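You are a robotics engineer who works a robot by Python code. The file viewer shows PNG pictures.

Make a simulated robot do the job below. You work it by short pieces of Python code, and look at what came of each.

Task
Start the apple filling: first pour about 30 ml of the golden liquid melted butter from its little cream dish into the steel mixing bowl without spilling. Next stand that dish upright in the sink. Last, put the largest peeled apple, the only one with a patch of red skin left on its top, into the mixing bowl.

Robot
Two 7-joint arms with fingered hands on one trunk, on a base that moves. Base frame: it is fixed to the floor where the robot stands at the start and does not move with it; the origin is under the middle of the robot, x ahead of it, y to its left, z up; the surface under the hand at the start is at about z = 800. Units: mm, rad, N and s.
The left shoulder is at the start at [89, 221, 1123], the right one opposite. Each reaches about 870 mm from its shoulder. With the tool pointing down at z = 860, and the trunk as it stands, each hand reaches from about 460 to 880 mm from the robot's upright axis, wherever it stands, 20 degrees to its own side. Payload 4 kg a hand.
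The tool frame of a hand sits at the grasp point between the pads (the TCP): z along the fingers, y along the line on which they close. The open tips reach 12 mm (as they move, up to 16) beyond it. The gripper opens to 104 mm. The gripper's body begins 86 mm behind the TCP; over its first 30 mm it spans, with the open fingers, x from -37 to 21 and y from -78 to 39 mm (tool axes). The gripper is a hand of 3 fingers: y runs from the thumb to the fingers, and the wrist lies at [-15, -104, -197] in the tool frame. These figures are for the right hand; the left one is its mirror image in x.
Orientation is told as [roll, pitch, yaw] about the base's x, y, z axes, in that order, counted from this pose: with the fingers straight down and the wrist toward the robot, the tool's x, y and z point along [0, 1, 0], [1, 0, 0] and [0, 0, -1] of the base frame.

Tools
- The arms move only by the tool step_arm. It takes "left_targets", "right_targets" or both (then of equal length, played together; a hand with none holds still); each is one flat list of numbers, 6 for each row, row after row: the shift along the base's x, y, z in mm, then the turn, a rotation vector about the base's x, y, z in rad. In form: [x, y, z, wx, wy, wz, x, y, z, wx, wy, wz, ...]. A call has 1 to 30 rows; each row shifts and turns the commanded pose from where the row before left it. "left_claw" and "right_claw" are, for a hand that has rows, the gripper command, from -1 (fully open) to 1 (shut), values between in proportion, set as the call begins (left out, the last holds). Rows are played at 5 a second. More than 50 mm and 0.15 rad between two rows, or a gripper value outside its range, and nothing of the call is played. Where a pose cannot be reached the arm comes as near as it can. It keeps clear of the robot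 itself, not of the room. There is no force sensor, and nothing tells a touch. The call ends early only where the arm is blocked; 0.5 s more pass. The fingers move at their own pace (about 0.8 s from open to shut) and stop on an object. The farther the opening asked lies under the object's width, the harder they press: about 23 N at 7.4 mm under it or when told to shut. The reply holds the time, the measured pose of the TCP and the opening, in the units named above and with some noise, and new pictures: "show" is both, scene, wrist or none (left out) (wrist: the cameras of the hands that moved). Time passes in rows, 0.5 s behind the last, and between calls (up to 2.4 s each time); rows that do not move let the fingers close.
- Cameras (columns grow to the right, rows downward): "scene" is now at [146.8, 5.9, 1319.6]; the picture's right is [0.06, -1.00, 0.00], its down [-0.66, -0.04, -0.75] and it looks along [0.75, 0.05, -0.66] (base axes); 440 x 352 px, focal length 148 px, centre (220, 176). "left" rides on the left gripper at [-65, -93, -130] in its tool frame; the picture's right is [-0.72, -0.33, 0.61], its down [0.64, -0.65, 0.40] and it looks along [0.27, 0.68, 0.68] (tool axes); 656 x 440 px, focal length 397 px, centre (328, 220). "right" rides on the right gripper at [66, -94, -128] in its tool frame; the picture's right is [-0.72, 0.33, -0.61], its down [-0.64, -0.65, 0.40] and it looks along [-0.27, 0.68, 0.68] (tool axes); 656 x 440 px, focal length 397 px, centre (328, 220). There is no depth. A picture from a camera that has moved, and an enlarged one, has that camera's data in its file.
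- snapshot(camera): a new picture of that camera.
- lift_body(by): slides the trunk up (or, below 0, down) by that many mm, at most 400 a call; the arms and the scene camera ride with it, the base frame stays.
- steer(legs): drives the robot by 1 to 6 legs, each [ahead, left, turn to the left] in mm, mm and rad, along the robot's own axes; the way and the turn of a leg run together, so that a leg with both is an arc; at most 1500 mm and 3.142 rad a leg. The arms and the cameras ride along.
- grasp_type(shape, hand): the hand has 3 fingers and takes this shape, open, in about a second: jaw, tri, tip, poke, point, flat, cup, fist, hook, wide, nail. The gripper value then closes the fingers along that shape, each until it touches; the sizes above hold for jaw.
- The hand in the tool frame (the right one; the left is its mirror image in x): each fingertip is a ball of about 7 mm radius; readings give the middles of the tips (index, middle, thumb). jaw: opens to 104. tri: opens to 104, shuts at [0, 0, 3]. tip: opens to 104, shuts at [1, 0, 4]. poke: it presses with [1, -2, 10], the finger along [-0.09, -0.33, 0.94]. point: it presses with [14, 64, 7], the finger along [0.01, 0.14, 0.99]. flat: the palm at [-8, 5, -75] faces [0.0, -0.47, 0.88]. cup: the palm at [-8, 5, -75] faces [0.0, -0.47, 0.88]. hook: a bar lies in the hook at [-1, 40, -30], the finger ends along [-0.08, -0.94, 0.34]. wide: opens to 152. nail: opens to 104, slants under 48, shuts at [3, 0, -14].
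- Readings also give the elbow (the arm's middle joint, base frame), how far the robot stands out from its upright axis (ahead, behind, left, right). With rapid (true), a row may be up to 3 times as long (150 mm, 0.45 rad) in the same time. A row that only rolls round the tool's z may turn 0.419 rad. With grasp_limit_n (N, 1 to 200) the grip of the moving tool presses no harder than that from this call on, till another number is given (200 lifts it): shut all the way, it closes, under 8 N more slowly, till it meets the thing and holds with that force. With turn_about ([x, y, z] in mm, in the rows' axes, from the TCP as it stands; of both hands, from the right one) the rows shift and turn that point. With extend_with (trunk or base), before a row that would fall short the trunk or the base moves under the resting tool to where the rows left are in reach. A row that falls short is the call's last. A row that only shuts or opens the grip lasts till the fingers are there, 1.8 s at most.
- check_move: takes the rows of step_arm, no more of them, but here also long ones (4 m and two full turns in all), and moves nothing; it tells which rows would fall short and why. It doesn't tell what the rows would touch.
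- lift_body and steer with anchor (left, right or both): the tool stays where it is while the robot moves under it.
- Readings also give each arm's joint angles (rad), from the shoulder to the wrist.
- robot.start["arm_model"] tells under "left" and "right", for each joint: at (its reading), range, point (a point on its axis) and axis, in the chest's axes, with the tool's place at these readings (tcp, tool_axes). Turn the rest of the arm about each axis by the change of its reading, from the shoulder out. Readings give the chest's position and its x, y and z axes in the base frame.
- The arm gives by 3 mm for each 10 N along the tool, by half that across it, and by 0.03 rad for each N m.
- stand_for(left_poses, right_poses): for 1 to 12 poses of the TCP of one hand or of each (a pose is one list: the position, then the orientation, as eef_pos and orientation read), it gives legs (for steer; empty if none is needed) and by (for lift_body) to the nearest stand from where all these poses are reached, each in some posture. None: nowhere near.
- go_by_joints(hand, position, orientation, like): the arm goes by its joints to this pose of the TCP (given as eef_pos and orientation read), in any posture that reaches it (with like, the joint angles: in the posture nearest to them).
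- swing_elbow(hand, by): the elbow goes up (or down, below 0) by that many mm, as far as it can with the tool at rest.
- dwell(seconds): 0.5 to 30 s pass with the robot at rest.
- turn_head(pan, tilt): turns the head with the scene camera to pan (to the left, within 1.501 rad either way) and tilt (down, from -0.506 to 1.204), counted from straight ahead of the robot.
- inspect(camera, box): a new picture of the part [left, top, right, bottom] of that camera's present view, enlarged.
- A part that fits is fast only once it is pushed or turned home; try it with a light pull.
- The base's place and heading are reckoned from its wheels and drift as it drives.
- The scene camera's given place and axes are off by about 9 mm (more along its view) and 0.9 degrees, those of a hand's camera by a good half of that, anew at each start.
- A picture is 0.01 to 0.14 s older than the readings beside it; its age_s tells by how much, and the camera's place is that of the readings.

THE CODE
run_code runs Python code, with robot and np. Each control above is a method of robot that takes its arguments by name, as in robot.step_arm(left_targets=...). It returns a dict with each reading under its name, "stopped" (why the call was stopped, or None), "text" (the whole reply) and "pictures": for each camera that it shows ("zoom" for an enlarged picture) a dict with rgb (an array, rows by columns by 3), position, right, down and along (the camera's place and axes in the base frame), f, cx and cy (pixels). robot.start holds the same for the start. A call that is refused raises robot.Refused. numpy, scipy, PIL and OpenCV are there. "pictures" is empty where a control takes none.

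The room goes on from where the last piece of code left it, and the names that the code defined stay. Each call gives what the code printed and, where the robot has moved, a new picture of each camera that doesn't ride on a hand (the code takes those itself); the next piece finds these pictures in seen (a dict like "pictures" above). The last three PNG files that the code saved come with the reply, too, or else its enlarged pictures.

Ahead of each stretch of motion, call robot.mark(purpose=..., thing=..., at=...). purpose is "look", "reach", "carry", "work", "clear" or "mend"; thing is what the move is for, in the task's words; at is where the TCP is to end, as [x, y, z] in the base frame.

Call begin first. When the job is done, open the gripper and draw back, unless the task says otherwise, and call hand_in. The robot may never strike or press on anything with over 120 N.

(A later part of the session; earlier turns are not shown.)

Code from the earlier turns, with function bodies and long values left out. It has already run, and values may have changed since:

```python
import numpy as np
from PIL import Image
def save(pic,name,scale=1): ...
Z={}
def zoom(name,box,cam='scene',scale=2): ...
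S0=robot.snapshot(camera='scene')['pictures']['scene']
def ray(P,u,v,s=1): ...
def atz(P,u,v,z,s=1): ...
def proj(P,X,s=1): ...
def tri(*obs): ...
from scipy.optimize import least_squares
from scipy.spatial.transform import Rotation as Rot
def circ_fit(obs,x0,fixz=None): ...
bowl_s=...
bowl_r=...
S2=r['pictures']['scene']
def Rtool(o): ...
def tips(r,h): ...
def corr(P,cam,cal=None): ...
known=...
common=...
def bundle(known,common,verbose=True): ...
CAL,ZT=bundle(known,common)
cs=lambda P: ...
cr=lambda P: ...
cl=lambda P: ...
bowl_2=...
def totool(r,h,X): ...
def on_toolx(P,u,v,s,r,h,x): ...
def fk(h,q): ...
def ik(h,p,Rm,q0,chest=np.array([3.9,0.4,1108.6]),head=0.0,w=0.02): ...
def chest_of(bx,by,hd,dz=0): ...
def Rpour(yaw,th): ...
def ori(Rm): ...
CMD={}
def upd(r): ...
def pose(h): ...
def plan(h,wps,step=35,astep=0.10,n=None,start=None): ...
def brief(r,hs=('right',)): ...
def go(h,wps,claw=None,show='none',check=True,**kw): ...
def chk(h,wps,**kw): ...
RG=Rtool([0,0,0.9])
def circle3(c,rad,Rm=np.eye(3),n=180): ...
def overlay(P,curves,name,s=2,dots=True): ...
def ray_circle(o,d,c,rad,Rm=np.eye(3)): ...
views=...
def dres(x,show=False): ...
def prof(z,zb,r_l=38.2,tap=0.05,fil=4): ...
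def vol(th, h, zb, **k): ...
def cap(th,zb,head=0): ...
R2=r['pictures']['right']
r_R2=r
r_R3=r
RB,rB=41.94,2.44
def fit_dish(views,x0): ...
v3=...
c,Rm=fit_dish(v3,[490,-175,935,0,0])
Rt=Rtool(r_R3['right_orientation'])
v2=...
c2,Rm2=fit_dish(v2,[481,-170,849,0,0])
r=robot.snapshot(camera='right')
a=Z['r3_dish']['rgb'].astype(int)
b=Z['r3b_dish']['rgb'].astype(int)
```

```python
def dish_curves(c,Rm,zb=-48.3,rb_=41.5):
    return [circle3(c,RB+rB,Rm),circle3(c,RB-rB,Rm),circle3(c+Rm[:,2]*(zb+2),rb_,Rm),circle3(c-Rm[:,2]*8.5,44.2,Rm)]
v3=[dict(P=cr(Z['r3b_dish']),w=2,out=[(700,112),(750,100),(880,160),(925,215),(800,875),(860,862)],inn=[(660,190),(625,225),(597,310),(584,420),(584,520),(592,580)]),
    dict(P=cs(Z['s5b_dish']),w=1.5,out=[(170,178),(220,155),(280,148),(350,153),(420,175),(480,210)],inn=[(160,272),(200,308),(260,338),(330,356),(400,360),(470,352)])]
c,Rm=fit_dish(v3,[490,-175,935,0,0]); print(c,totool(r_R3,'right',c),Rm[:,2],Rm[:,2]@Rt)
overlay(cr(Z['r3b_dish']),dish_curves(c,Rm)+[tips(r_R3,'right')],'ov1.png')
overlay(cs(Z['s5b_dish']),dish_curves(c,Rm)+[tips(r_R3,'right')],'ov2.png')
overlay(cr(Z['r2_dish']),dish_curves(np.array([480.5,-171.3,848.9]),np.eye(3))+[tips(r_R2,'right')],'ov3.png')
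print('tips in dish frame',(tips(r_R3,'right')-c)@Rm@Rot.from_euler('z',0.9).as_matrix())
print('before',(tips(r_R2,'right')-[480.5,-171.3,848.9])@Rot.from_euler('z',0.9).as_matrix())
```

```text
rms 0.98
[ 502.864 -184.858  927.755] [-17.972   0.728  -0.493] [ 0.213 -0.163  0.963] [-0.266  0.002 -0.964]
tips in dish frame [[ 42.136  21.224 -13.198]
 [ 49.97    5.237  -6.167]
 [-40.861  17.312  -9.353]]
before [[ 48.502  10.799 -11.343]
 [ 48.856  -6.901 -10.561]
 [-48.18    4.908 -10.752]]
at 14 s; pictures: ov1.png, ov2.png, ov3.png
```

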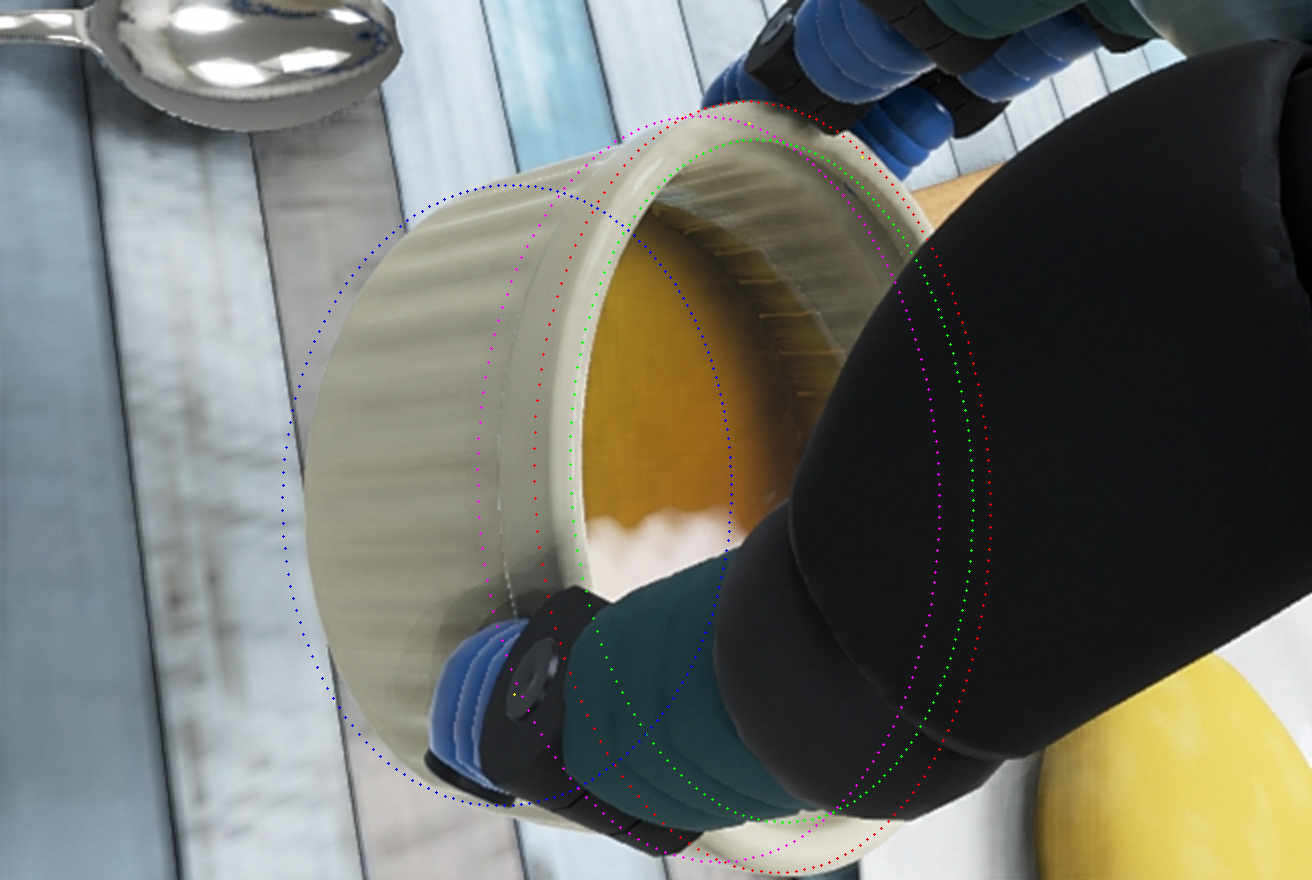

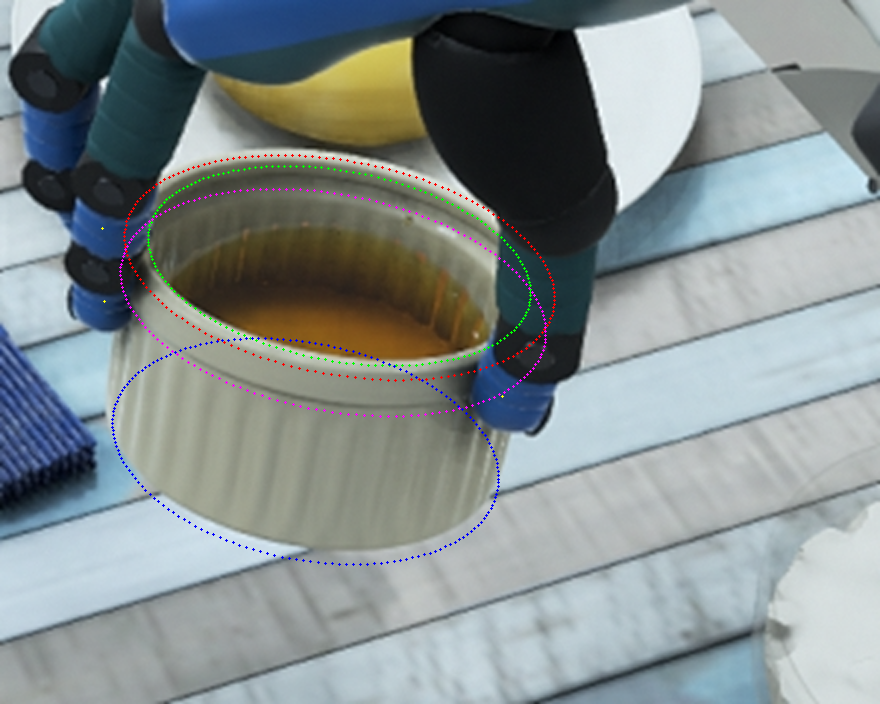

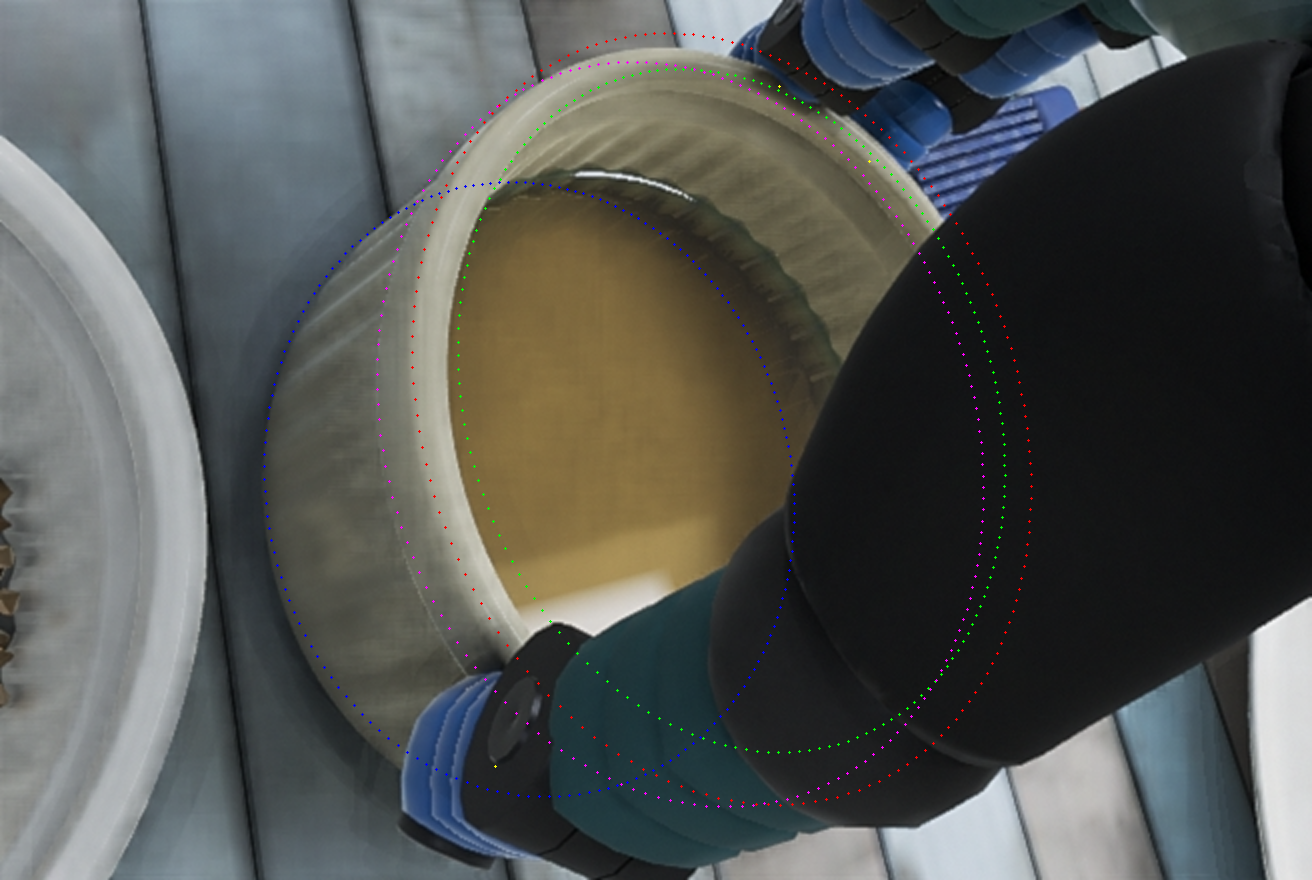

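```python
ANG=np.linspace(0,2*np.pi,721)[:-1]; CS_=np.stack([np.cos(ANG),np.sin(ANG),0*ANG],1)
def rays(P,pts,s=2):
    pts=np.array(pts,float).reshape(-1,2)
    d=np.array(P['along'])+np.outer((pts[:,0]/s-P['cx'])/P['f'],P['right'])+np.outer((pts[:,1]/s-P['cy'])/P['f'],P['down'])
    return np.array(P['position'],float),d/np.linalg.norm(d,axis=1,keepdims=True)
def rc(P,pts,c,Rm,rad,z=0,s=2):
    if len(pts)==0: return np.zeros(0)
    o,d=rays(P,pts,s); o=(o-c)@Rm-[0,0,z]; d=d@Rm
    X=o+d*(-o[2]/d[:,2:3]); C=CS_*rad-o
    D2=(C*C).sum(1)[None]-(d@C.T)**2; i=D2.argmin(1); k=np.arange(len(i))
    y0,y1,y2=D2[k,i-1],D2[k,i],D2[k,(i+1)%720]; m=y1-(y2-y0)**2/(8*np.maximum(y0-2*y1+y2,1e-12))
    return np.sqrt(np.maximum(m,0))*np.sign(np.hypot(X[:,0],X[:,1])-rad)
V=[('A','right',Z['r1_dish'],dict(views[0],base=[(260,275),(205,380),(182,500),(195,610),(240,705),(310,775),(400,818)],band=[(265,520),(290,620),(340,710),(400,765)])),
   ('A','scene',Z['s2_dish'],dict(views[1],base=[(272,470),(300,520),(350,560),(420,580),(490,577)])),
   ('A','scene',Z['dish0'],dict(views[2],base=[(195,380),(230,430),(290,472),(360,495),(420,496)])),
   ('A','scene',Z['dish1'],dict(views[3])),('A','right',Z['r_dish'],dict(views[4])),
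   ('B','right',Z['r2_dish'],dict(v2[0],w=3,base=[(320,295),(280,380),(262,480),(275,580),(320,680),(395,765)],band=[(380,450),(395,540),(430,620),(465,672)],liq=[(520,180),(580,167),(650,178),(720,212),(780,265),(835,355)])),
   ('B','scene',Z['s4_dish'],dict(v2[1],w=1)),
   ('C','right',Z['r3b_dish'],dict(v3[0],w=3,base=[(400,238),(345,320),(312,420),(305,520),(325,635),(365,720),(420,775)],band=[(560,215),(520,310),(502,420),(499,520),(515,610)])),
   ('C','scene',Z['s5b_dish'],dict(v3[1],base=[(140,475),(200,517),(280,543),(360,550),(430,537),(480,510)],band=[(160,335),(230,380),(300,398),(380,407),(460,402)]))]
def view_res(P,v,c,Rm,sh):
    Rb,rb,Rw,zl,Rs,zs,Rd,zd=sh
    return np.concatenate([rc(P,v.get('out',[]),c,Rm,Rb)-rb,rc(P,v.get('inn',[]),c,Rm,Rb)+rb,rc(P,v.get('liq',[]),c,Rm,Rw,zl),rc(P,v.get('base',[]),c,Rm,Rs,zs)-3,rc(P,v.get('band',[]),c,Rm,Rd,zd)])
names=list(common); X0=[tri(*[(corr(o[1],o[0]),o[2],o[3],o[4]) for o in common[n][1]])[0] for n in names]
x0=np.concatenate([CAL['scene'],CAL['right'],CAL['left'],[801],[41.9,2.44,37.9,-23,39,-45,44.2,-8],[481,-170,849],[481,-170,849],[503,-185,928,.16,.21],np.zeros(3*len(V)),np.concatenate(X0)])
def big(x,show=False):
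    cal={'scene':x[0:6],'right':x[6:12],'left':x[12:18]}; sh=x[19:27]
    out=[x[0:3]/6,x[3:6]/0.01,x[6:9]/3.5,x[9:12]/0.006,x[12:15]/3.5,x[15:18]/0.006,[(x[18]-800)/3,(x[29]+sh[5]-3-x[18])/1.0,(x[32]-x[29])/0.3]]
    ps={'A':(x[27:30],np.eye(3)),'B':(x[30:33],np.eye(3)),'C':(x[33:36],Rot.from_rotvec([x[36],x[37],0]).as_matrix())}
    for i,(st,cam,P,v) in enumerate(V):
        off=x[38+3*i:41+3*i]; e=view_res(corr(P,cam,cal),v,ps[st][0]+off,ps[st][1],sh); out+=[e*v.get('w',1)*1.3,off/0.7]
        if show: print(st,cam,off.round(1),'rms',np.sqrt(np.mean(e**2)).round(2))
    k=38+3*len(V)
    def pe(cam,P,u,v,s,X):
        o,d=ray(corr(P,cam,cal),u,v,s); w=X-o; return w-d*(w@d)
    for cam,P,u,v,s,X in known: out.append(pe(cam,P,u,v,s,X)/(1.5 if cam=='scene' else 0.8))
    for i,n in enumerate(names):
        X=x[k+3*i:k+3*i+3]; h,obs=common[n]; out+=[pe(*o,X)/1.2 for o in obs]
        if h=='floor': out.append([X[2]/3])
        elif h is not None: out.append([(X[2]-x[18]-h)/1.5])
    return np.concatenate(out)
f=least_squares(big,x0,x_scale='jac',loss='soft_l1',max_nfev=25); x=f.x; big(x,True)
print('cal',x[:18].reshape(3,6),'zt',x[18],'shape',x[19:27],'A',x[27:30],'B',x[30:33],'C',x[33:38])
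CAL={'scene':x[0:6].copy(),'right':x[6:12].copy(),'left':x[12:18].copy()}; SH=x[19:27].copy(); ZT=x[18]; cA=x[27:30].copy()
cC=x[33:36].copy(); RC=Rot.from_rotvec([x[36],x[37],0]).as_matrix()
print('B tool',totool(r_R2,'right',x[30:33]),'C tool',totool(r_R3,'right',cC),RC[:,2]@Rt,np.degrees(np.arccos(RC[2,2])))
print('tips in dish frame',(tips(r_R3,'right')-cC)@RC@Rot.from_euler('z',0.9).as_matrix())
print('before',(tips(r_R2,'right')-x[30:33])@Rot.from_euler('z',0.9).as_matrix())
```

```text
A right [-0.7 -0.  -0.1] rms 0.34
A scene [ 0.1 -0.2  0.4] rms 0.33
A scene [ 0.1 -0.   0.2] rms 0.38
A scene [0.3 0.2 0.2] rms 0.55
A right [ 0.1 -0.  -0. ] rms 0.33
B right [-0.2 -0.2 -1. ] rms 0.28
B scene [0.2 0.2 0. ] rms 0.52
C right [0.3 0.4 0.4] rms 0.27
C scene [-0.3 -0.4 -0.4] rms 0.57
cal [[ 3.321  0.913 10.834 -0.006 -0.024  0.007]
 [ 9.464 -0.548  5.282 -0.006 -0.004 -0.01 ]
 [-6.983  1.892  1.834 -0.002 -0.003 -0.003]] zt 801.1636813351533 shape [ 42.361   2.516  38.393 -23.609  39.672 -41.086  44.631  -5.931] A [ 484.064 -170.281  845.564] B [ 483.008 -172.324  845.458] C [ 505.993 -184.671  925.102    0.161    0.214]
B tool [-6.749  2.107 -3.067] C tool [-20.319   2.818   2.152] [-0.262  0.004 -0.965] 15.321301376612602
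tips in dish frame [[ 40.048  24.24  -11.103]
 [ 47.873   8.226  -4.122]
 [-42.955  20.29   -7.433]]
before [[ 47.745  13.4    -7.902]
 [ 48.099  -4.3    -7.12 ]
 [-48.937   7.509  -7.311]]
at 14 s; pictures: none, as the robot has not moved
```

```python
for n,a,b in [('thumbIP',(Z['r2_dish'],513,718,2),(Z['s4_dish'],508,425,2)),('idxDIP',(R2,662,398,2),(Z['s4_dish'],197,350,2)),('idxPIP',(R2,720,364,2),(Z['s4_dish'],217,309,2))]:
    X,e=tri((cr(a[0]),*a[1:]),(cs(b[0]),*b[1:])); print('gap88',n,totool(r_R2,'right',X),e)
for n,a,b in [('thumbIP',(Z['r3b_dish'],532,680,2),(Z['s5b_dish'],535,354,2)),('idxDIP',(Z['r3b_dish'],775,28,2),(Z['s5b_dish'],97,272,2))]:
    X,e=tri((cr(a[0]),*a[1:]),(cs(b[0]),*b[1:])); print('gap82',n,totool(r_R3,'right',X),e)
print(r_R2['right_fingertips'],r_R3['right_fingertips'])
for n,(u,v,xx) in {'thumbMCP':(515,338,0),'thumbtip':(500,450,0.9),'midPIP':(178,228,-4),'midDIP':(178,288,-4)}.items():
    print(n,on_toolx(cs(Z['s4_dish']),u,v,2,r_R2,'right',xx))
```

```text
gap88 thumbIP [ 12.104 -49.525 -22.258] [0.4, 0.4]
gap88 idxDIP [ 15.075  46.363 -10.153] [0.7, 0.7]
gap88 idxPIP [ 16.241  39.609 -34.467] [0.7, 0.7]
gap82 thumbIP [  9.903 -45.645 -19.739] [0.2, 0.2]
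gap82 idxDIP [ 15.415  41.112 -11.755] [0.2, 0.2]
[[6.5, 49.9, 4.8], [-11.2, 50.2, 4.0], [0.9, -46.8, 4.3]] [[5.9, 42.9, 6.7], [-11.4, 50.7, 4.2], [1.3, -40.1, 3.8]]
thumbMCP [  0.    -45.041 -46.225]
thumbtip [  0.9   -46.941   5.359]
midPIP [ -4.     60.976 -40.952]
midDIP [ -4.     61.033 -12.63 ]
at 14 s; pictures: none, as the robot has not moved
```

```python
ct=totool(r_R3,'right',cC); Rn=RC.T@Rt
tgt=np.array([485,-169,845.6]); pT=tgt-Rn@ct; print(pT,ori(Rn))
robot.mark(purpose='mend',thing='cream dish with melted butter',at=[float(v) for v in pT])
r=go('right',[(pT+[1.5,0,8],Rn)],step=18,astep=0.06,show='wrist'); r_R4=r
zoom('r4_dish',[170,195,420,440],'right'); zoom('s6_dish',[210,180,270,228])
c4=np.array(r['right_eef_pos'])+Rtool(r['right_orientation'])@ct; print('dish centre if unchanged',c4)
a=Z['r3b_dish']['rgb'].astype(int); b=Z['r4_dish']['rgb'].astype(int)
Image.fromarray(((a+b)//2).astype(np.uint8)).resize((1312,880)).save('diff.png')
```

```text
[ 467.422 -158.715  842.337] [-0.265 -0.004  0.903]
t 16.0 stopped None base [-0.9, -0.3, 0.001] chest [3.1, 0.9, 1104.9]
right [467.1, -159.0, 853.6] [-0.265, -0.006, 0.9] gap 81.2 [[6.0, 43.1, 6.0], [-11.1, 51.0, 3.8], [0.6, -40.2, 4.1]] q [0.995, 1.384, -1.187, 2.393, 0.846, -0.88, 0.496] elbow [238.4, -504.4, 1111.3]
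dish centre if unchanged [ 484.642 -169.348  856.862]
at 16 s; pictures: scene, r4_dish.png, s6_dish.png, diff.png
```

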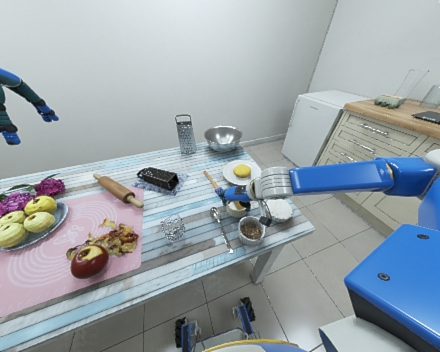

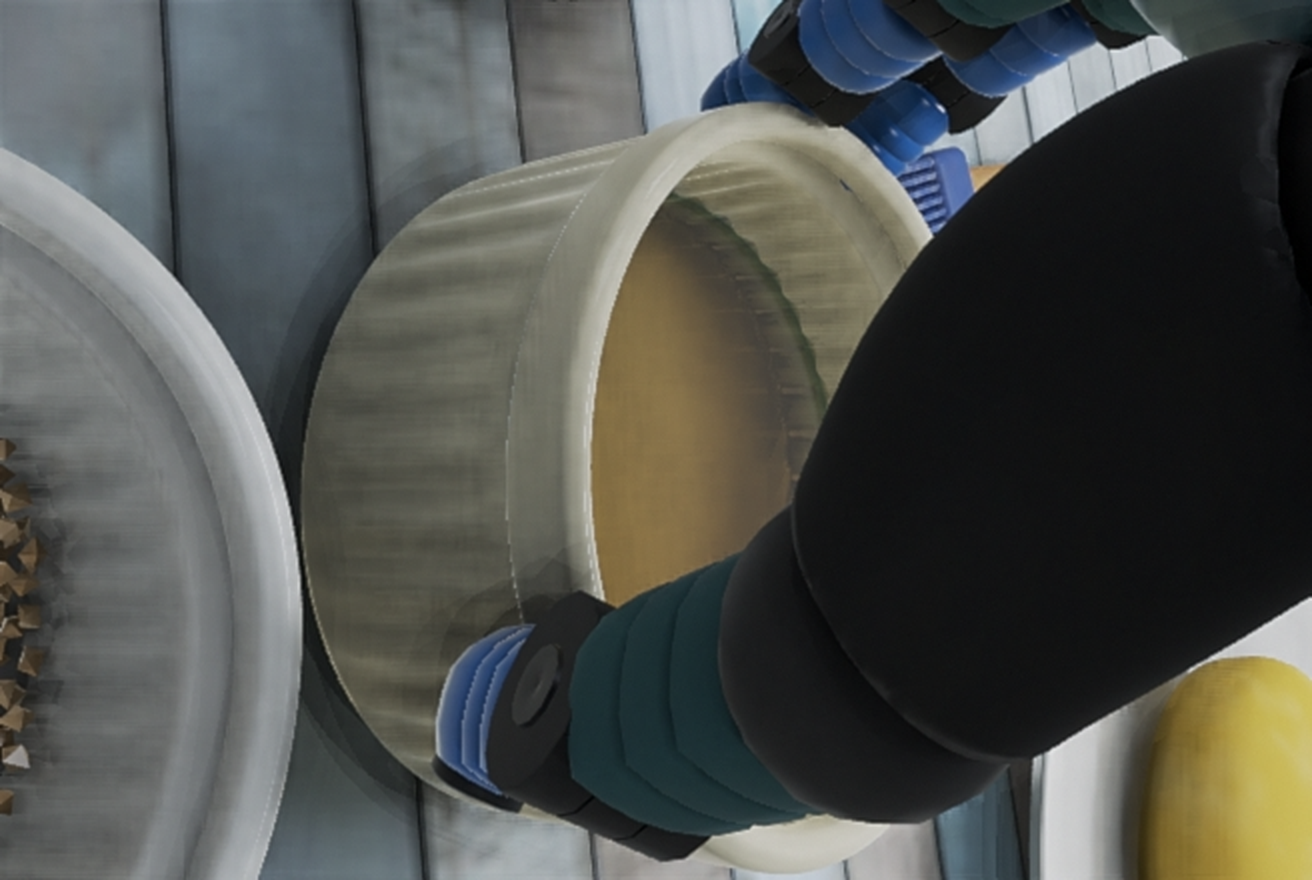

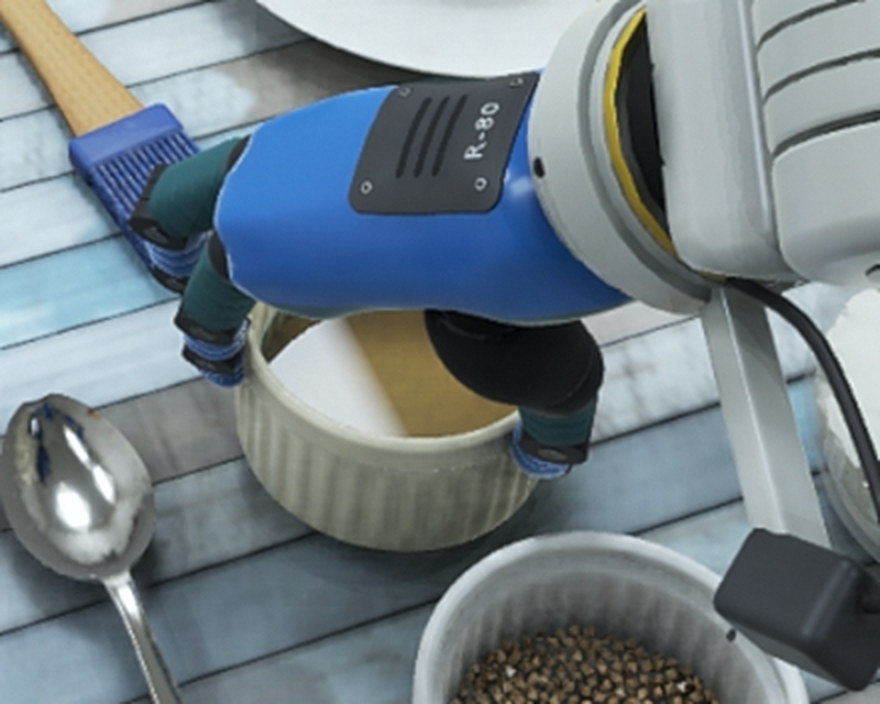

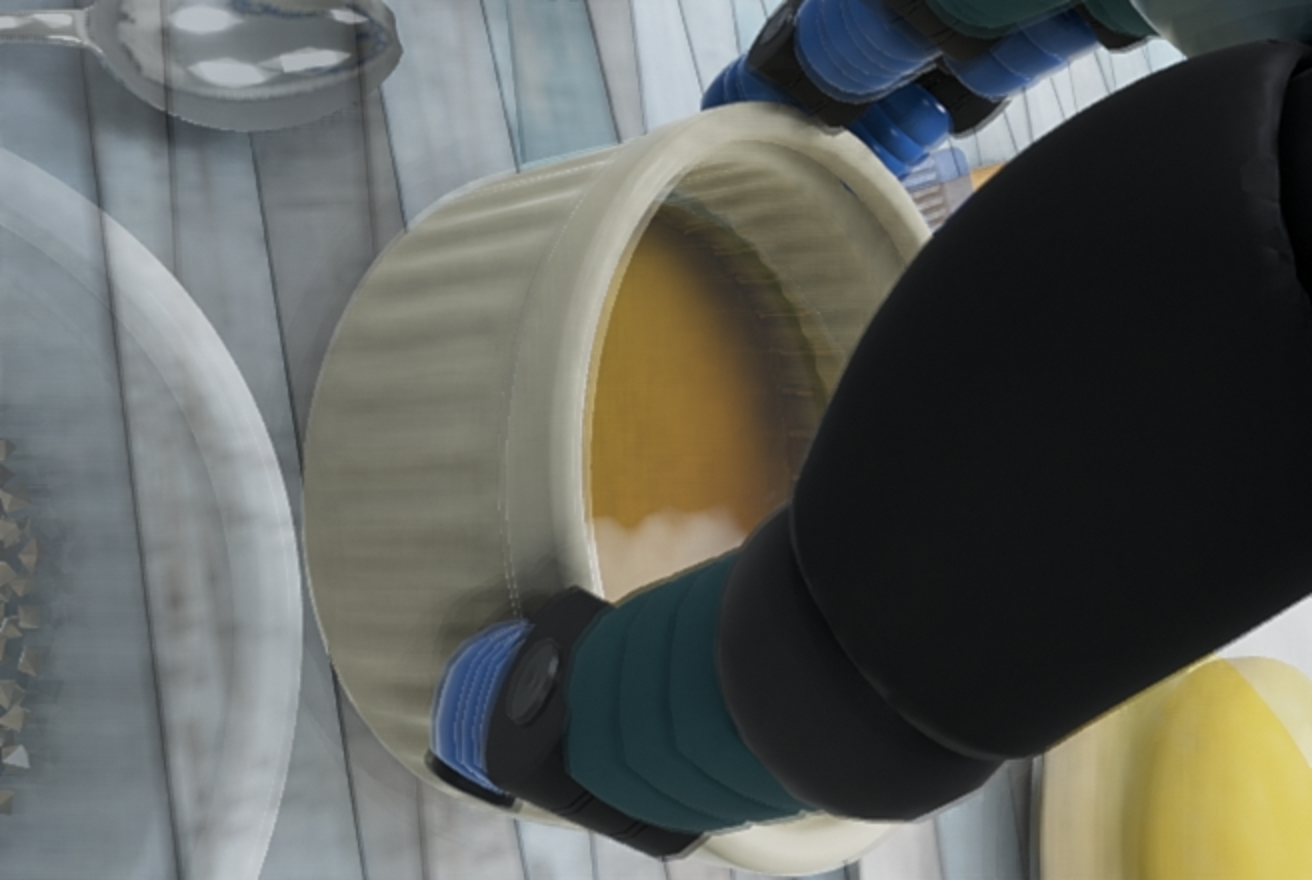

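```python
p,Rq=CMD['right']
r=go('right',[(p+[0,0,-11.3],Rq)],n=3)
r=upd(robot.step_arm(right_targets=[0]*6,right_claw=-0.55)); brief(r)
r=go('right',[([485.5,-168.8,832],RG)],n=5,show='wrist'); r_R5=r
zoom('r5_dish',[170,195,420,440],'right'); zoom('s7_dish',[210,180,270,228])
```

```text
t 17.0 stopped None base [-0.9, -0.3, 0.001] chest [2.9, 1.0, 1104.9]
right [467.7, -158.7, 843.3] [-0.265, -0.006, 0.9] gap 81.2 [[6.0, 43.1, 6.0], [-10.3, 51.0, 4.2], [0.6, -40.2, 4.1]] q [0.972, 1.37, -1.196, 2.382, 0.812, -0.871, 0.501] elbow [239.8, -505.1, 1107.7]
t 18.4 stopped None base [-0.9, -0.3, 0.001] chest [2.8, 1.0, 1104.9]
right [468.0, -159.2, 841.7] [-0.265, -0.006, 0.9] gap 117.6 [[5.9, 65.4, -1.1], [-11.3, 65.4, 0.5], [-0.1, -66.6, -2.4]] q [0.969, 1.368, -1.196, 2.382, 0.806, -0.873, 0.503] elbow [240.8, -508.2, 1107.0]
t 19.9 stopped None base [-0.9, -0.3, 0.001] chest [2.9, 0.9, 1104.9]
right [483.7, -167.2, 835.7] [-0.004, -0.004, 0.903] gap 117.7 [[5.9, 65.0, -1.4], [-11.3, 65.4, 0.5], [0.3, -66.1, -1.8]] q [1.012, 1.393, -1.227, 2.173, 1.316, -0.677, 0.178] elbow [239.5, -506.2, 1115.9]
at 20 s; pictures: scene, r5_dish.png, s7_dish.png
```

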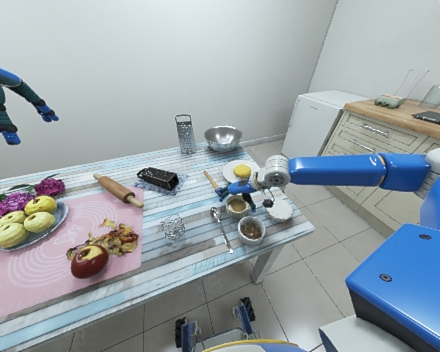

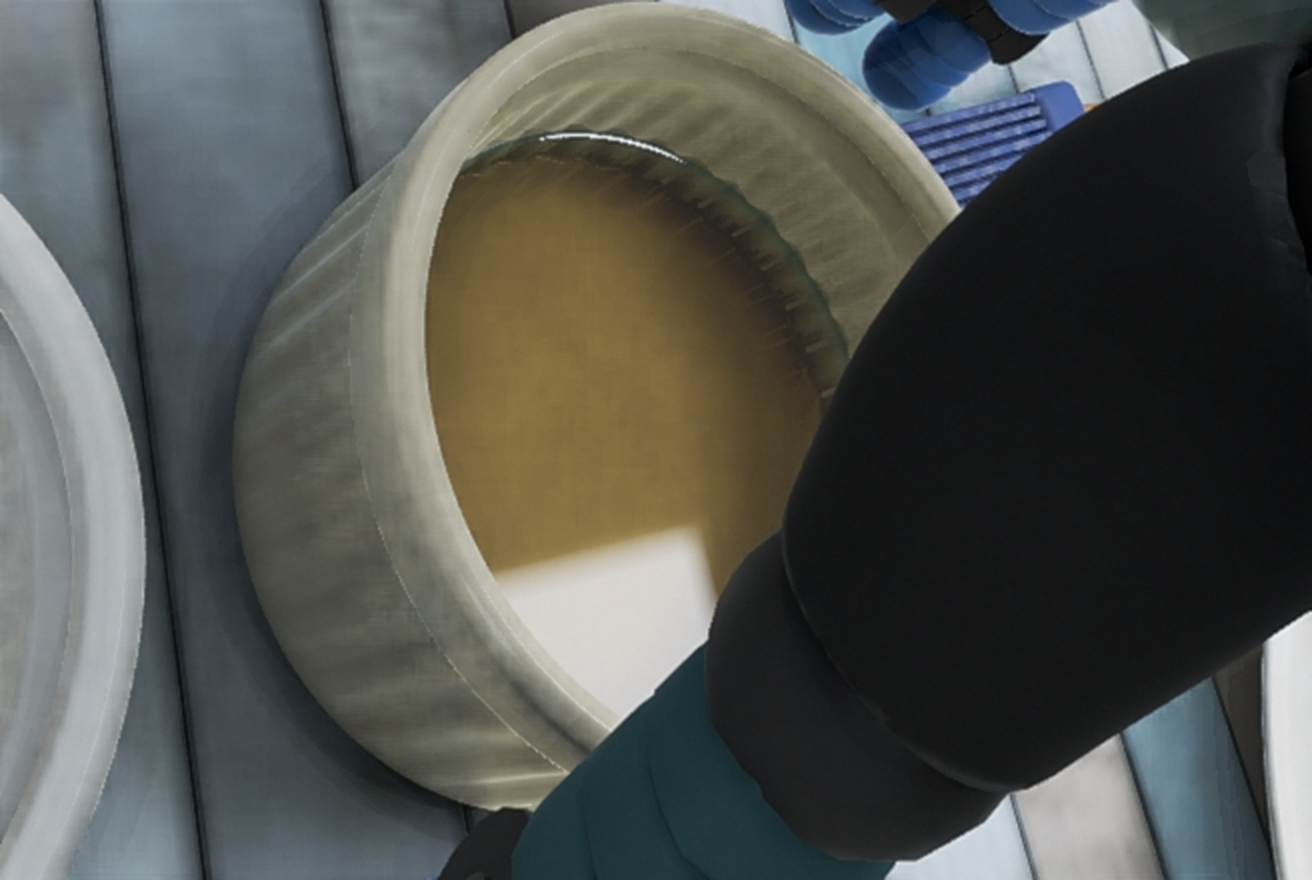

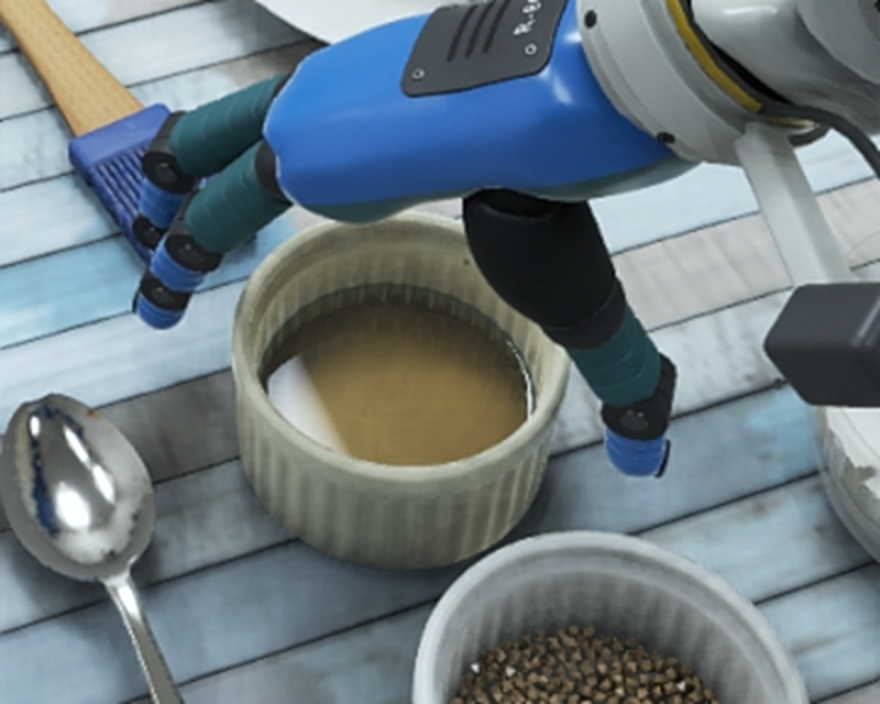

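```python
def fit_pose(vs,c0,Rm0=np.eye(3),upright=False):
    def get(x): return x[:3],(Rm0 if upright else Rot.from_rotvec(Rm0@[x[3],x[4],0]).as_matrix()@Rm0)
    def res(x):
        c,Rm=get(x); return np.concatenate([view_res(v['P'],v,c,Rm,SH)*v.get('w',1) for v in vs])
    f=least_squares(res,np.concatenate([c0,[] if upright else [0,0]]),x_scale=[1,1,1]+([] if upright else [.02,.02]),loss='soft_l1')
    print('rms',np.sqrt(np.mean(f.fun**2)).round(2)); return get(f.x)
v5=[dict(P=cr(Z['r5_dish']),w=2,out=[(515,37),(575,9),(640,1),(720,15),(790,48),(860,98),(920,150),(958,205)],inn=[(462,168),(435,230),(425,320),(433,450),(460,530),(500,592),(560,665),(620,720)],
        base=[(290,265),(250,360),(233,460),(245,570),(290,675),(360,750),(450,800)],band=[(352,300),(355,420),(380,540),(430,635),(500,715),(560,770)],liq=[(500,145),(570,129),(650,140),(720,178),(785,240),(835,325)]),
    dict(P=cs(Z['s7_dish']),w=1,out=[(232,335),(245,285),(285,240),(430,212),(568,370)],inn=[(262,385),(290,425),(340,453),(410,465),(470,458),(520,425)],base=[(250,480),(285,525),(340,558),(410,568),(470,558)])]
for vs in (v5,v5[:1],v5[1:]):
    c5,_=fit_pose(vs,[484,-169,845.6],upright=True); print(c5,totool(r_R5,'right',c5))
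```

```text
rms 0.88
[ 483.91  -168.275  844.91 ] [-0.868 -0.677 -9.21 ]
rms 0.72
[ 484.028 -167.96   844.308] [-0.763 -0.359 -8.607]
rms 0.38
[ 485.696 -168.738  844.46 ] [-2.555  0.064 -8.75 ]
at 20 s; pictures: none, as the robot has not moved
```

```python
p,Rq=CMD['right']
r=go('right',[(p+[0.4,-0.4,-4.5],Rq)],n=2)
r=upd(robot.step_arm(right_targets=[0]*6,right_claw=1,grasp_limit_n=15,show='wrist')); brief(r); r_R6=r
zoom('r6_dish',[160,180,430,440],'right')
robot.mark(purpose='carry',thing='cream dish with melted butter',at=[925,-265,960])
p,Rq=CMD['right']
r=go('right',[(p+[0,0,22],Rq)],n=4,show='wrist'); r_R7=r
zoom('r7_dish',[160,180,430,440],'right'); zoom('s8_dish',[210,175,270,223])
```

```text
t 20.7 stopped None base [-0.9, -0.3, 0.001] chest [2.9, 0.9, 1104.9]
right [482.4, -168.0, 830.4] [-0.003, -0.004, 0.9] gap 117.7 [[5.9, 65.0, -1.4], [-11.3, 65.4, 0.5], [0.3, -66.1, -1.8]] q [1.004, 1.391, -1.229, 2.169, 1.306, -0.672, 0.178] elbow [240.9, -504.5, 1114.6]
t 22.2 stopped None base [-0.9, -0.3, 0.001] chest [3.0, 1.1, 1104.9]
right [482.7, -167.7, 830.6] [-0.005, -0.004, 0.903] gap 90.2 [[6.1, 50.2, 3.3], [-11.3, 48.9, 4.2], [0.4, -55.7, 2.4]] q [1.004, 1.391, -1.229, 2.169, 1.306, -0.672, 0.178] elbow [240.9, -504.5, 1114.6]
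t 23.7 stopped None base [-0.9, -0.3, 0.001] chest [3.4, -0.6, 1111.3]
right [482.9, -169.9, 853.6] [-0.002, 0.0, 0.901] gap 87.9 [[5.6, 47.5, 4.0], [-10.8, 48.4, 3.5], [-0.3, -50.8, 3.3]] q [1.033, 1.414, -1.218, 2.182, 1.361, -0.693, 0.162] elbow [234.9, -505.5, 1130.4]
at 24 s; pictures: scene, r6_dish.png, r7_dish.png, s8_dish.png
```

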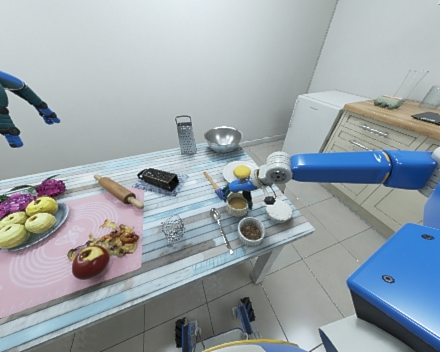

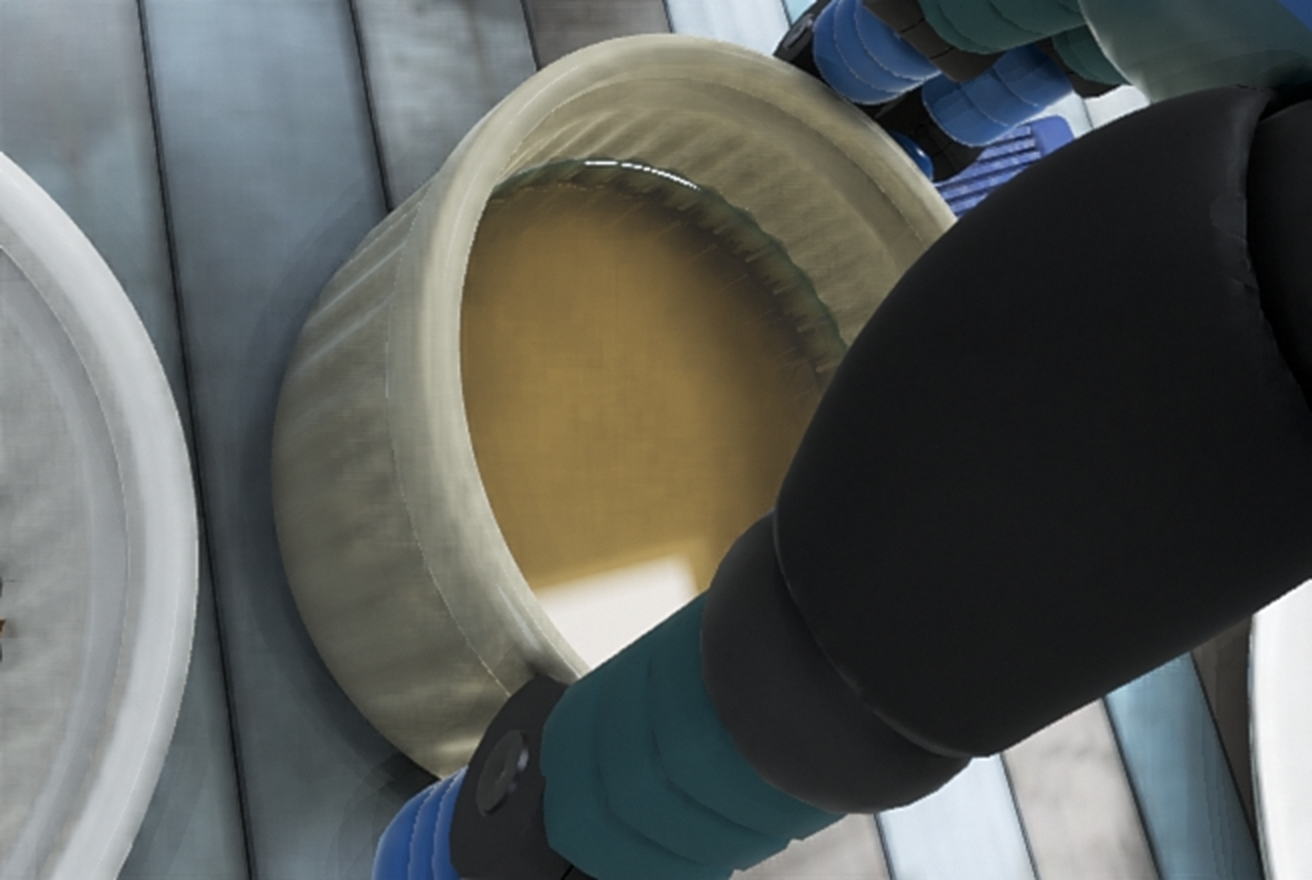

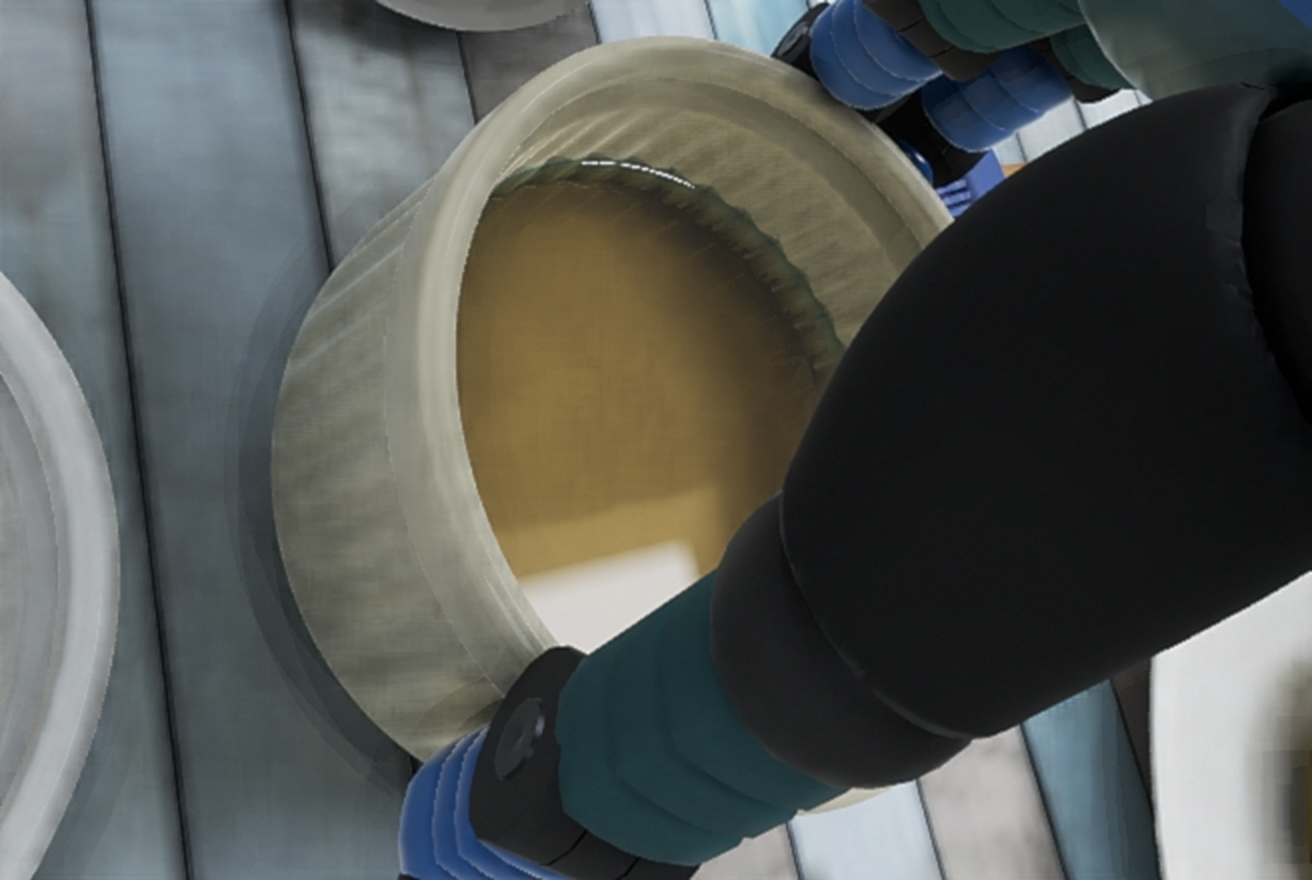

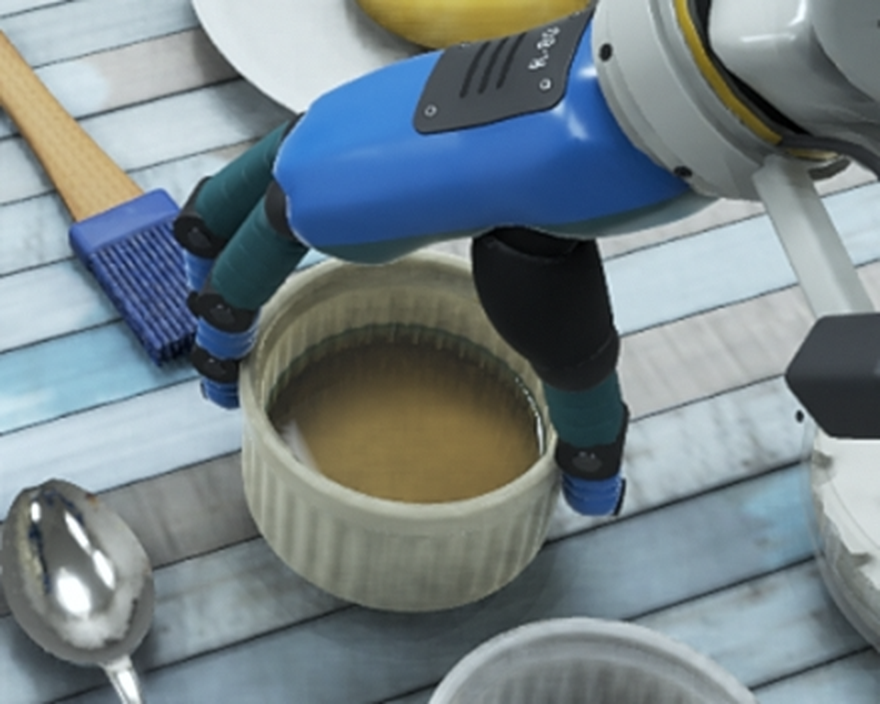

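```python
v7=[dict(P=cr(Z['r7_dish']),w=2,out=[(530,79),(600,43),(670,37),(740,50),(800,77),(900,158),(948,220),(830,808),(880,790)],inn=[(490,198),(466,262),(456,350),(463,450),(487,525),(520,587),(555,640)],
        base=[(322,290),(285,375),(271,465),(280,560),(315,655),(365,715),(415,757)],band=[(386,330),(388,440),(408,540),(448,625),(495,688)],liq=[(530,172),(590,158),(660,168),(725,200),(790,260),(838,345)]),
    dict(P=cs(Z['s8_dish']),w=1,out=[(275,290),(320,262),(420,250),(465,257)],inn=[(270,425),(310,468),(360,493),(420,502),(480,493),(535,458)],base=[(255,520),(290,565),(340,598),(410,611),(470,600),(520,568)])]
for vs in (v7[:1],v7):
    c7,R7=fit_pose(vs,[483,-170,868]); Rt7=Rtool(r_R7['right_orientation']); print(c7,totool(r_R7,'right',c7),R7[:,2],R7[:,2]@Rt7)
DCT=totool(r_R7,'right',c7); DRT=Rt7.T@R7
for z in (1200,1100,800):
    print(z,[atz(cs(S2),u,v,z,3)[:2].round() for u,v in [(610,1052),(700,1028),(780,1018),(850,1024),(895,1040)]],[atz(cs(S0),u,v,z)[:2].round() for u,v in [(178,351),(215,346),(250,351)]])
print('base plate',atz(cs(S2),660,1000,300,3),atz(cs(S2),725,985,300,3))
qn=np.array(r_R7['right_joint angles'])
for (bx,by,hd) in [(95,-20,0.2),(90,-30,0.25)]:
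  for yaw in (0.2,0.4):
    q=ik('right',[700,-220,960],Rtool([0,0,yaw]),qn,chest_of(bx,by,hd),hd)[0]
    for th,pp in ((0,[925,-255,955]),(0.5,[930,-255,945]),(0.9,[935,-255,945])):
        q,e,ea,mg,pts=ik('right',pp,Rpour(yaw,th),q,chest_of(bx,by,hd),hd)
        print(hd,yaw,th,q.round(2),round(e,1),round(ea,3),round(mg,2),pts[3].round())
print('bowl',circ_fit([(cs(Z['bowl0']),bowl_s,2),(cr(Z['r_bowl']),bowl_r,2),(cs(Z['s2_bowl']),bowl_2,2)],[980,-260,900,120]))
zoom('s8_base',[150,272,330,352])
```

```text
rms 0.5
[ 485.696 -170.279  864.209] [ -2.449   1.439 -10.604] [ 0.003 -0.015  1.   ] [-0.014 -0.01  -1.   ]
rms 0.47
[ 485.638 -170.308  864.445] [ -2.422   1.38  -10.84 ] [ 0.002 -0.012  1.   ] [-0.011 -0.008 -1.   ]
1200 [array([150., -17.]), array([149., -32.]), array([147., -46.]), array([144., -57.]), array([140., -63.])] [array([150.,  26.]), array([152.,   8.]), array([152.,  -9.])]
1100 [array([150.,  -8.]), array([148., -36.]), array([144., -62.]), array([137., -83.]), array([131., -94.])] [array([145.,  46.]), array([151.,  12.]), array([150., -21.])]
800 [array([148.,  21.]), array([144., -48.]), array([ 134., -109.]), array([ 119., -160.]), array([ 104., -188.])] [array([132., 106.]), array([145.,  24.]), array([144., -54.])]
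base plate [179.54  -14.527 300.   ] [ 171.161 -118.737  300.   ]
0.2 0.2 0 [ 1.27  1.02 -1.01  0.9   1.38 -1.03  0.15] 0.0 0.0 0.86 [ 514. -364. 1123.]
0.2 0.2 0.5 [ 1.36  0.96 -1.24  1.05  0.92 -1.11  0.37] 0.0 0.0 0.89 [ 525. -341. 1131.]
0.2 0.2 0.9 [ 1.38  0.85 -1.37  1.05  0.58 -1.25  0.42] 0.0 0.0 0.76 [ 537. -308. 1120.]
0.2 0.4 0 [ 1.25  0.97 -0.9   0.78  1.48 -1.07 -0.19] 0.0 0.0 0.75 [ 519. -355. 1115.]
0.2 0.4 0.5 [ 1.27  1.01 -1.12  1.12  0.96 -1.03  0.15] 0.0 0.0 0.98 [ 514. -364. 1119.]
0.2 0.4 0.9 [ 1.27  0.96 -1.24  1.22  0.52 -1.13  0.29] 0.0 0.0 0.87 [ 522. -348. 1109.]
0.25 0.2 0 [ 1.24  1.08 -1.    0.94  1.37 -1.03  0.18] 0.0 0.0 0.9 [ 516. -373. 1123.]
0.25 0.2 0.5 [ 1.34  1.02 -1.24  1.09  0.92 -1.12  0.39] 0.0 0.0 0.88 [ 528. -348. 1133.]
0.25 0.2 0.9 [ 1.36  0.9  -1.38  1.08  0.59 -1.26  0.44] 0.0 0.0 0.74 [ 541. -313. 1123.]
0.25 0.4 0 [ 1.22  1.04 -0.89  0.84  1.48 -1.06 -0.15] 0.0 0.0 0.8 [ 520. -365. 1115.]
0.25 0.4 0.5 [ 1.25  1.07 -1.11  1.15  0.96 -1.03  0.17] 0.0 0.0 0.98 [ 518. -370. 1121.]
0.25 0.4 0.9 [ 1.26  1.01 -1.24  1.25  0.53 -1.15  0.31] 0.0 0.0 0.86 [ 526. -353. 1112.]
bowl (array([ 968.328, -237.385,  899.506,  119.506]), np.float64(1.5238819665319152))
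at 24 s; pictures: s8_base.png
```

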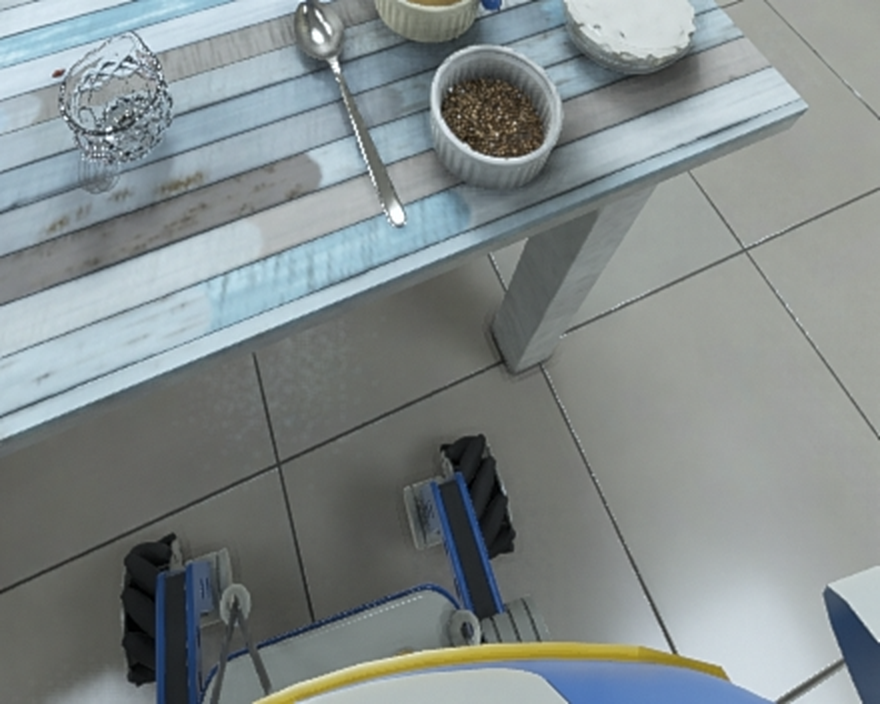

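```python
r=go('right',[([490,-175,905],Rtool([0,0,0.85])),([600,-260,965],Rtool([0,0,0.4]))],step=25,astep=0.06)
r=upd(robot.steer(legs=[[95,-20,0.2]])); CMD.clear(); brief(r,('right','left')); r_R8=r
zoom('r8_dish',[160,180,430,440],'right')
R8=robot.snapshot(camera='right')['pictures']['right']; save(R8,'r8.png',2)
zoom('s9_bowl',[190,100,320,204])
```

```text
t 26.6 stopped None base [-0.9, -0.3, 0.001] chest [3.3, -0.2, 1108.4]
right [599.0, -261.2, 969.3] [-0.007, -0.001, 0.397] gap 87.4 [[5.9, 46.8, 4.2], [-10.8, 48.4, 3.5], [-0.3, -50.8, 3.3]] q [1.244, 1.449, -1.129, 1.873, 1.478, -0.941, 0.387] elbow [241.8, -500.8, 1170.5]
t 28.4 stopped None base [98.1, -11.9, 0.194] chest [99.2, -9.9, 1109.2]
right [734.7, -151.0, 969.5] [-0.003, -0.001, 0.592] gap 87.4 [[5.9, 46.8, 4.2], [-10.8, 48.4, 3.5], [-0.9, -51.2, 3.2]] q [1.243, 1.449, -1.129, 1.873, 1.482, -0.939, 0.386] elbow [433.3, -454.5, 1171.8]
left [571.6, 375.4, 1184.9] [0.0, 0.002, 0.196] gap 103.7 [[-5.4, 57.7, 3.5], [10.9, 59.2, 4.2], [0.1, -59.1, 2.5]] q [1.204, 1.211, -0.276, 1.824, 1.304, -1.908, 0.682] elbow [291.6, 507.5, 1151.2]
at 29 s; pictures: scene, r8_dish.png, r8.png, s9_bowl.png
```

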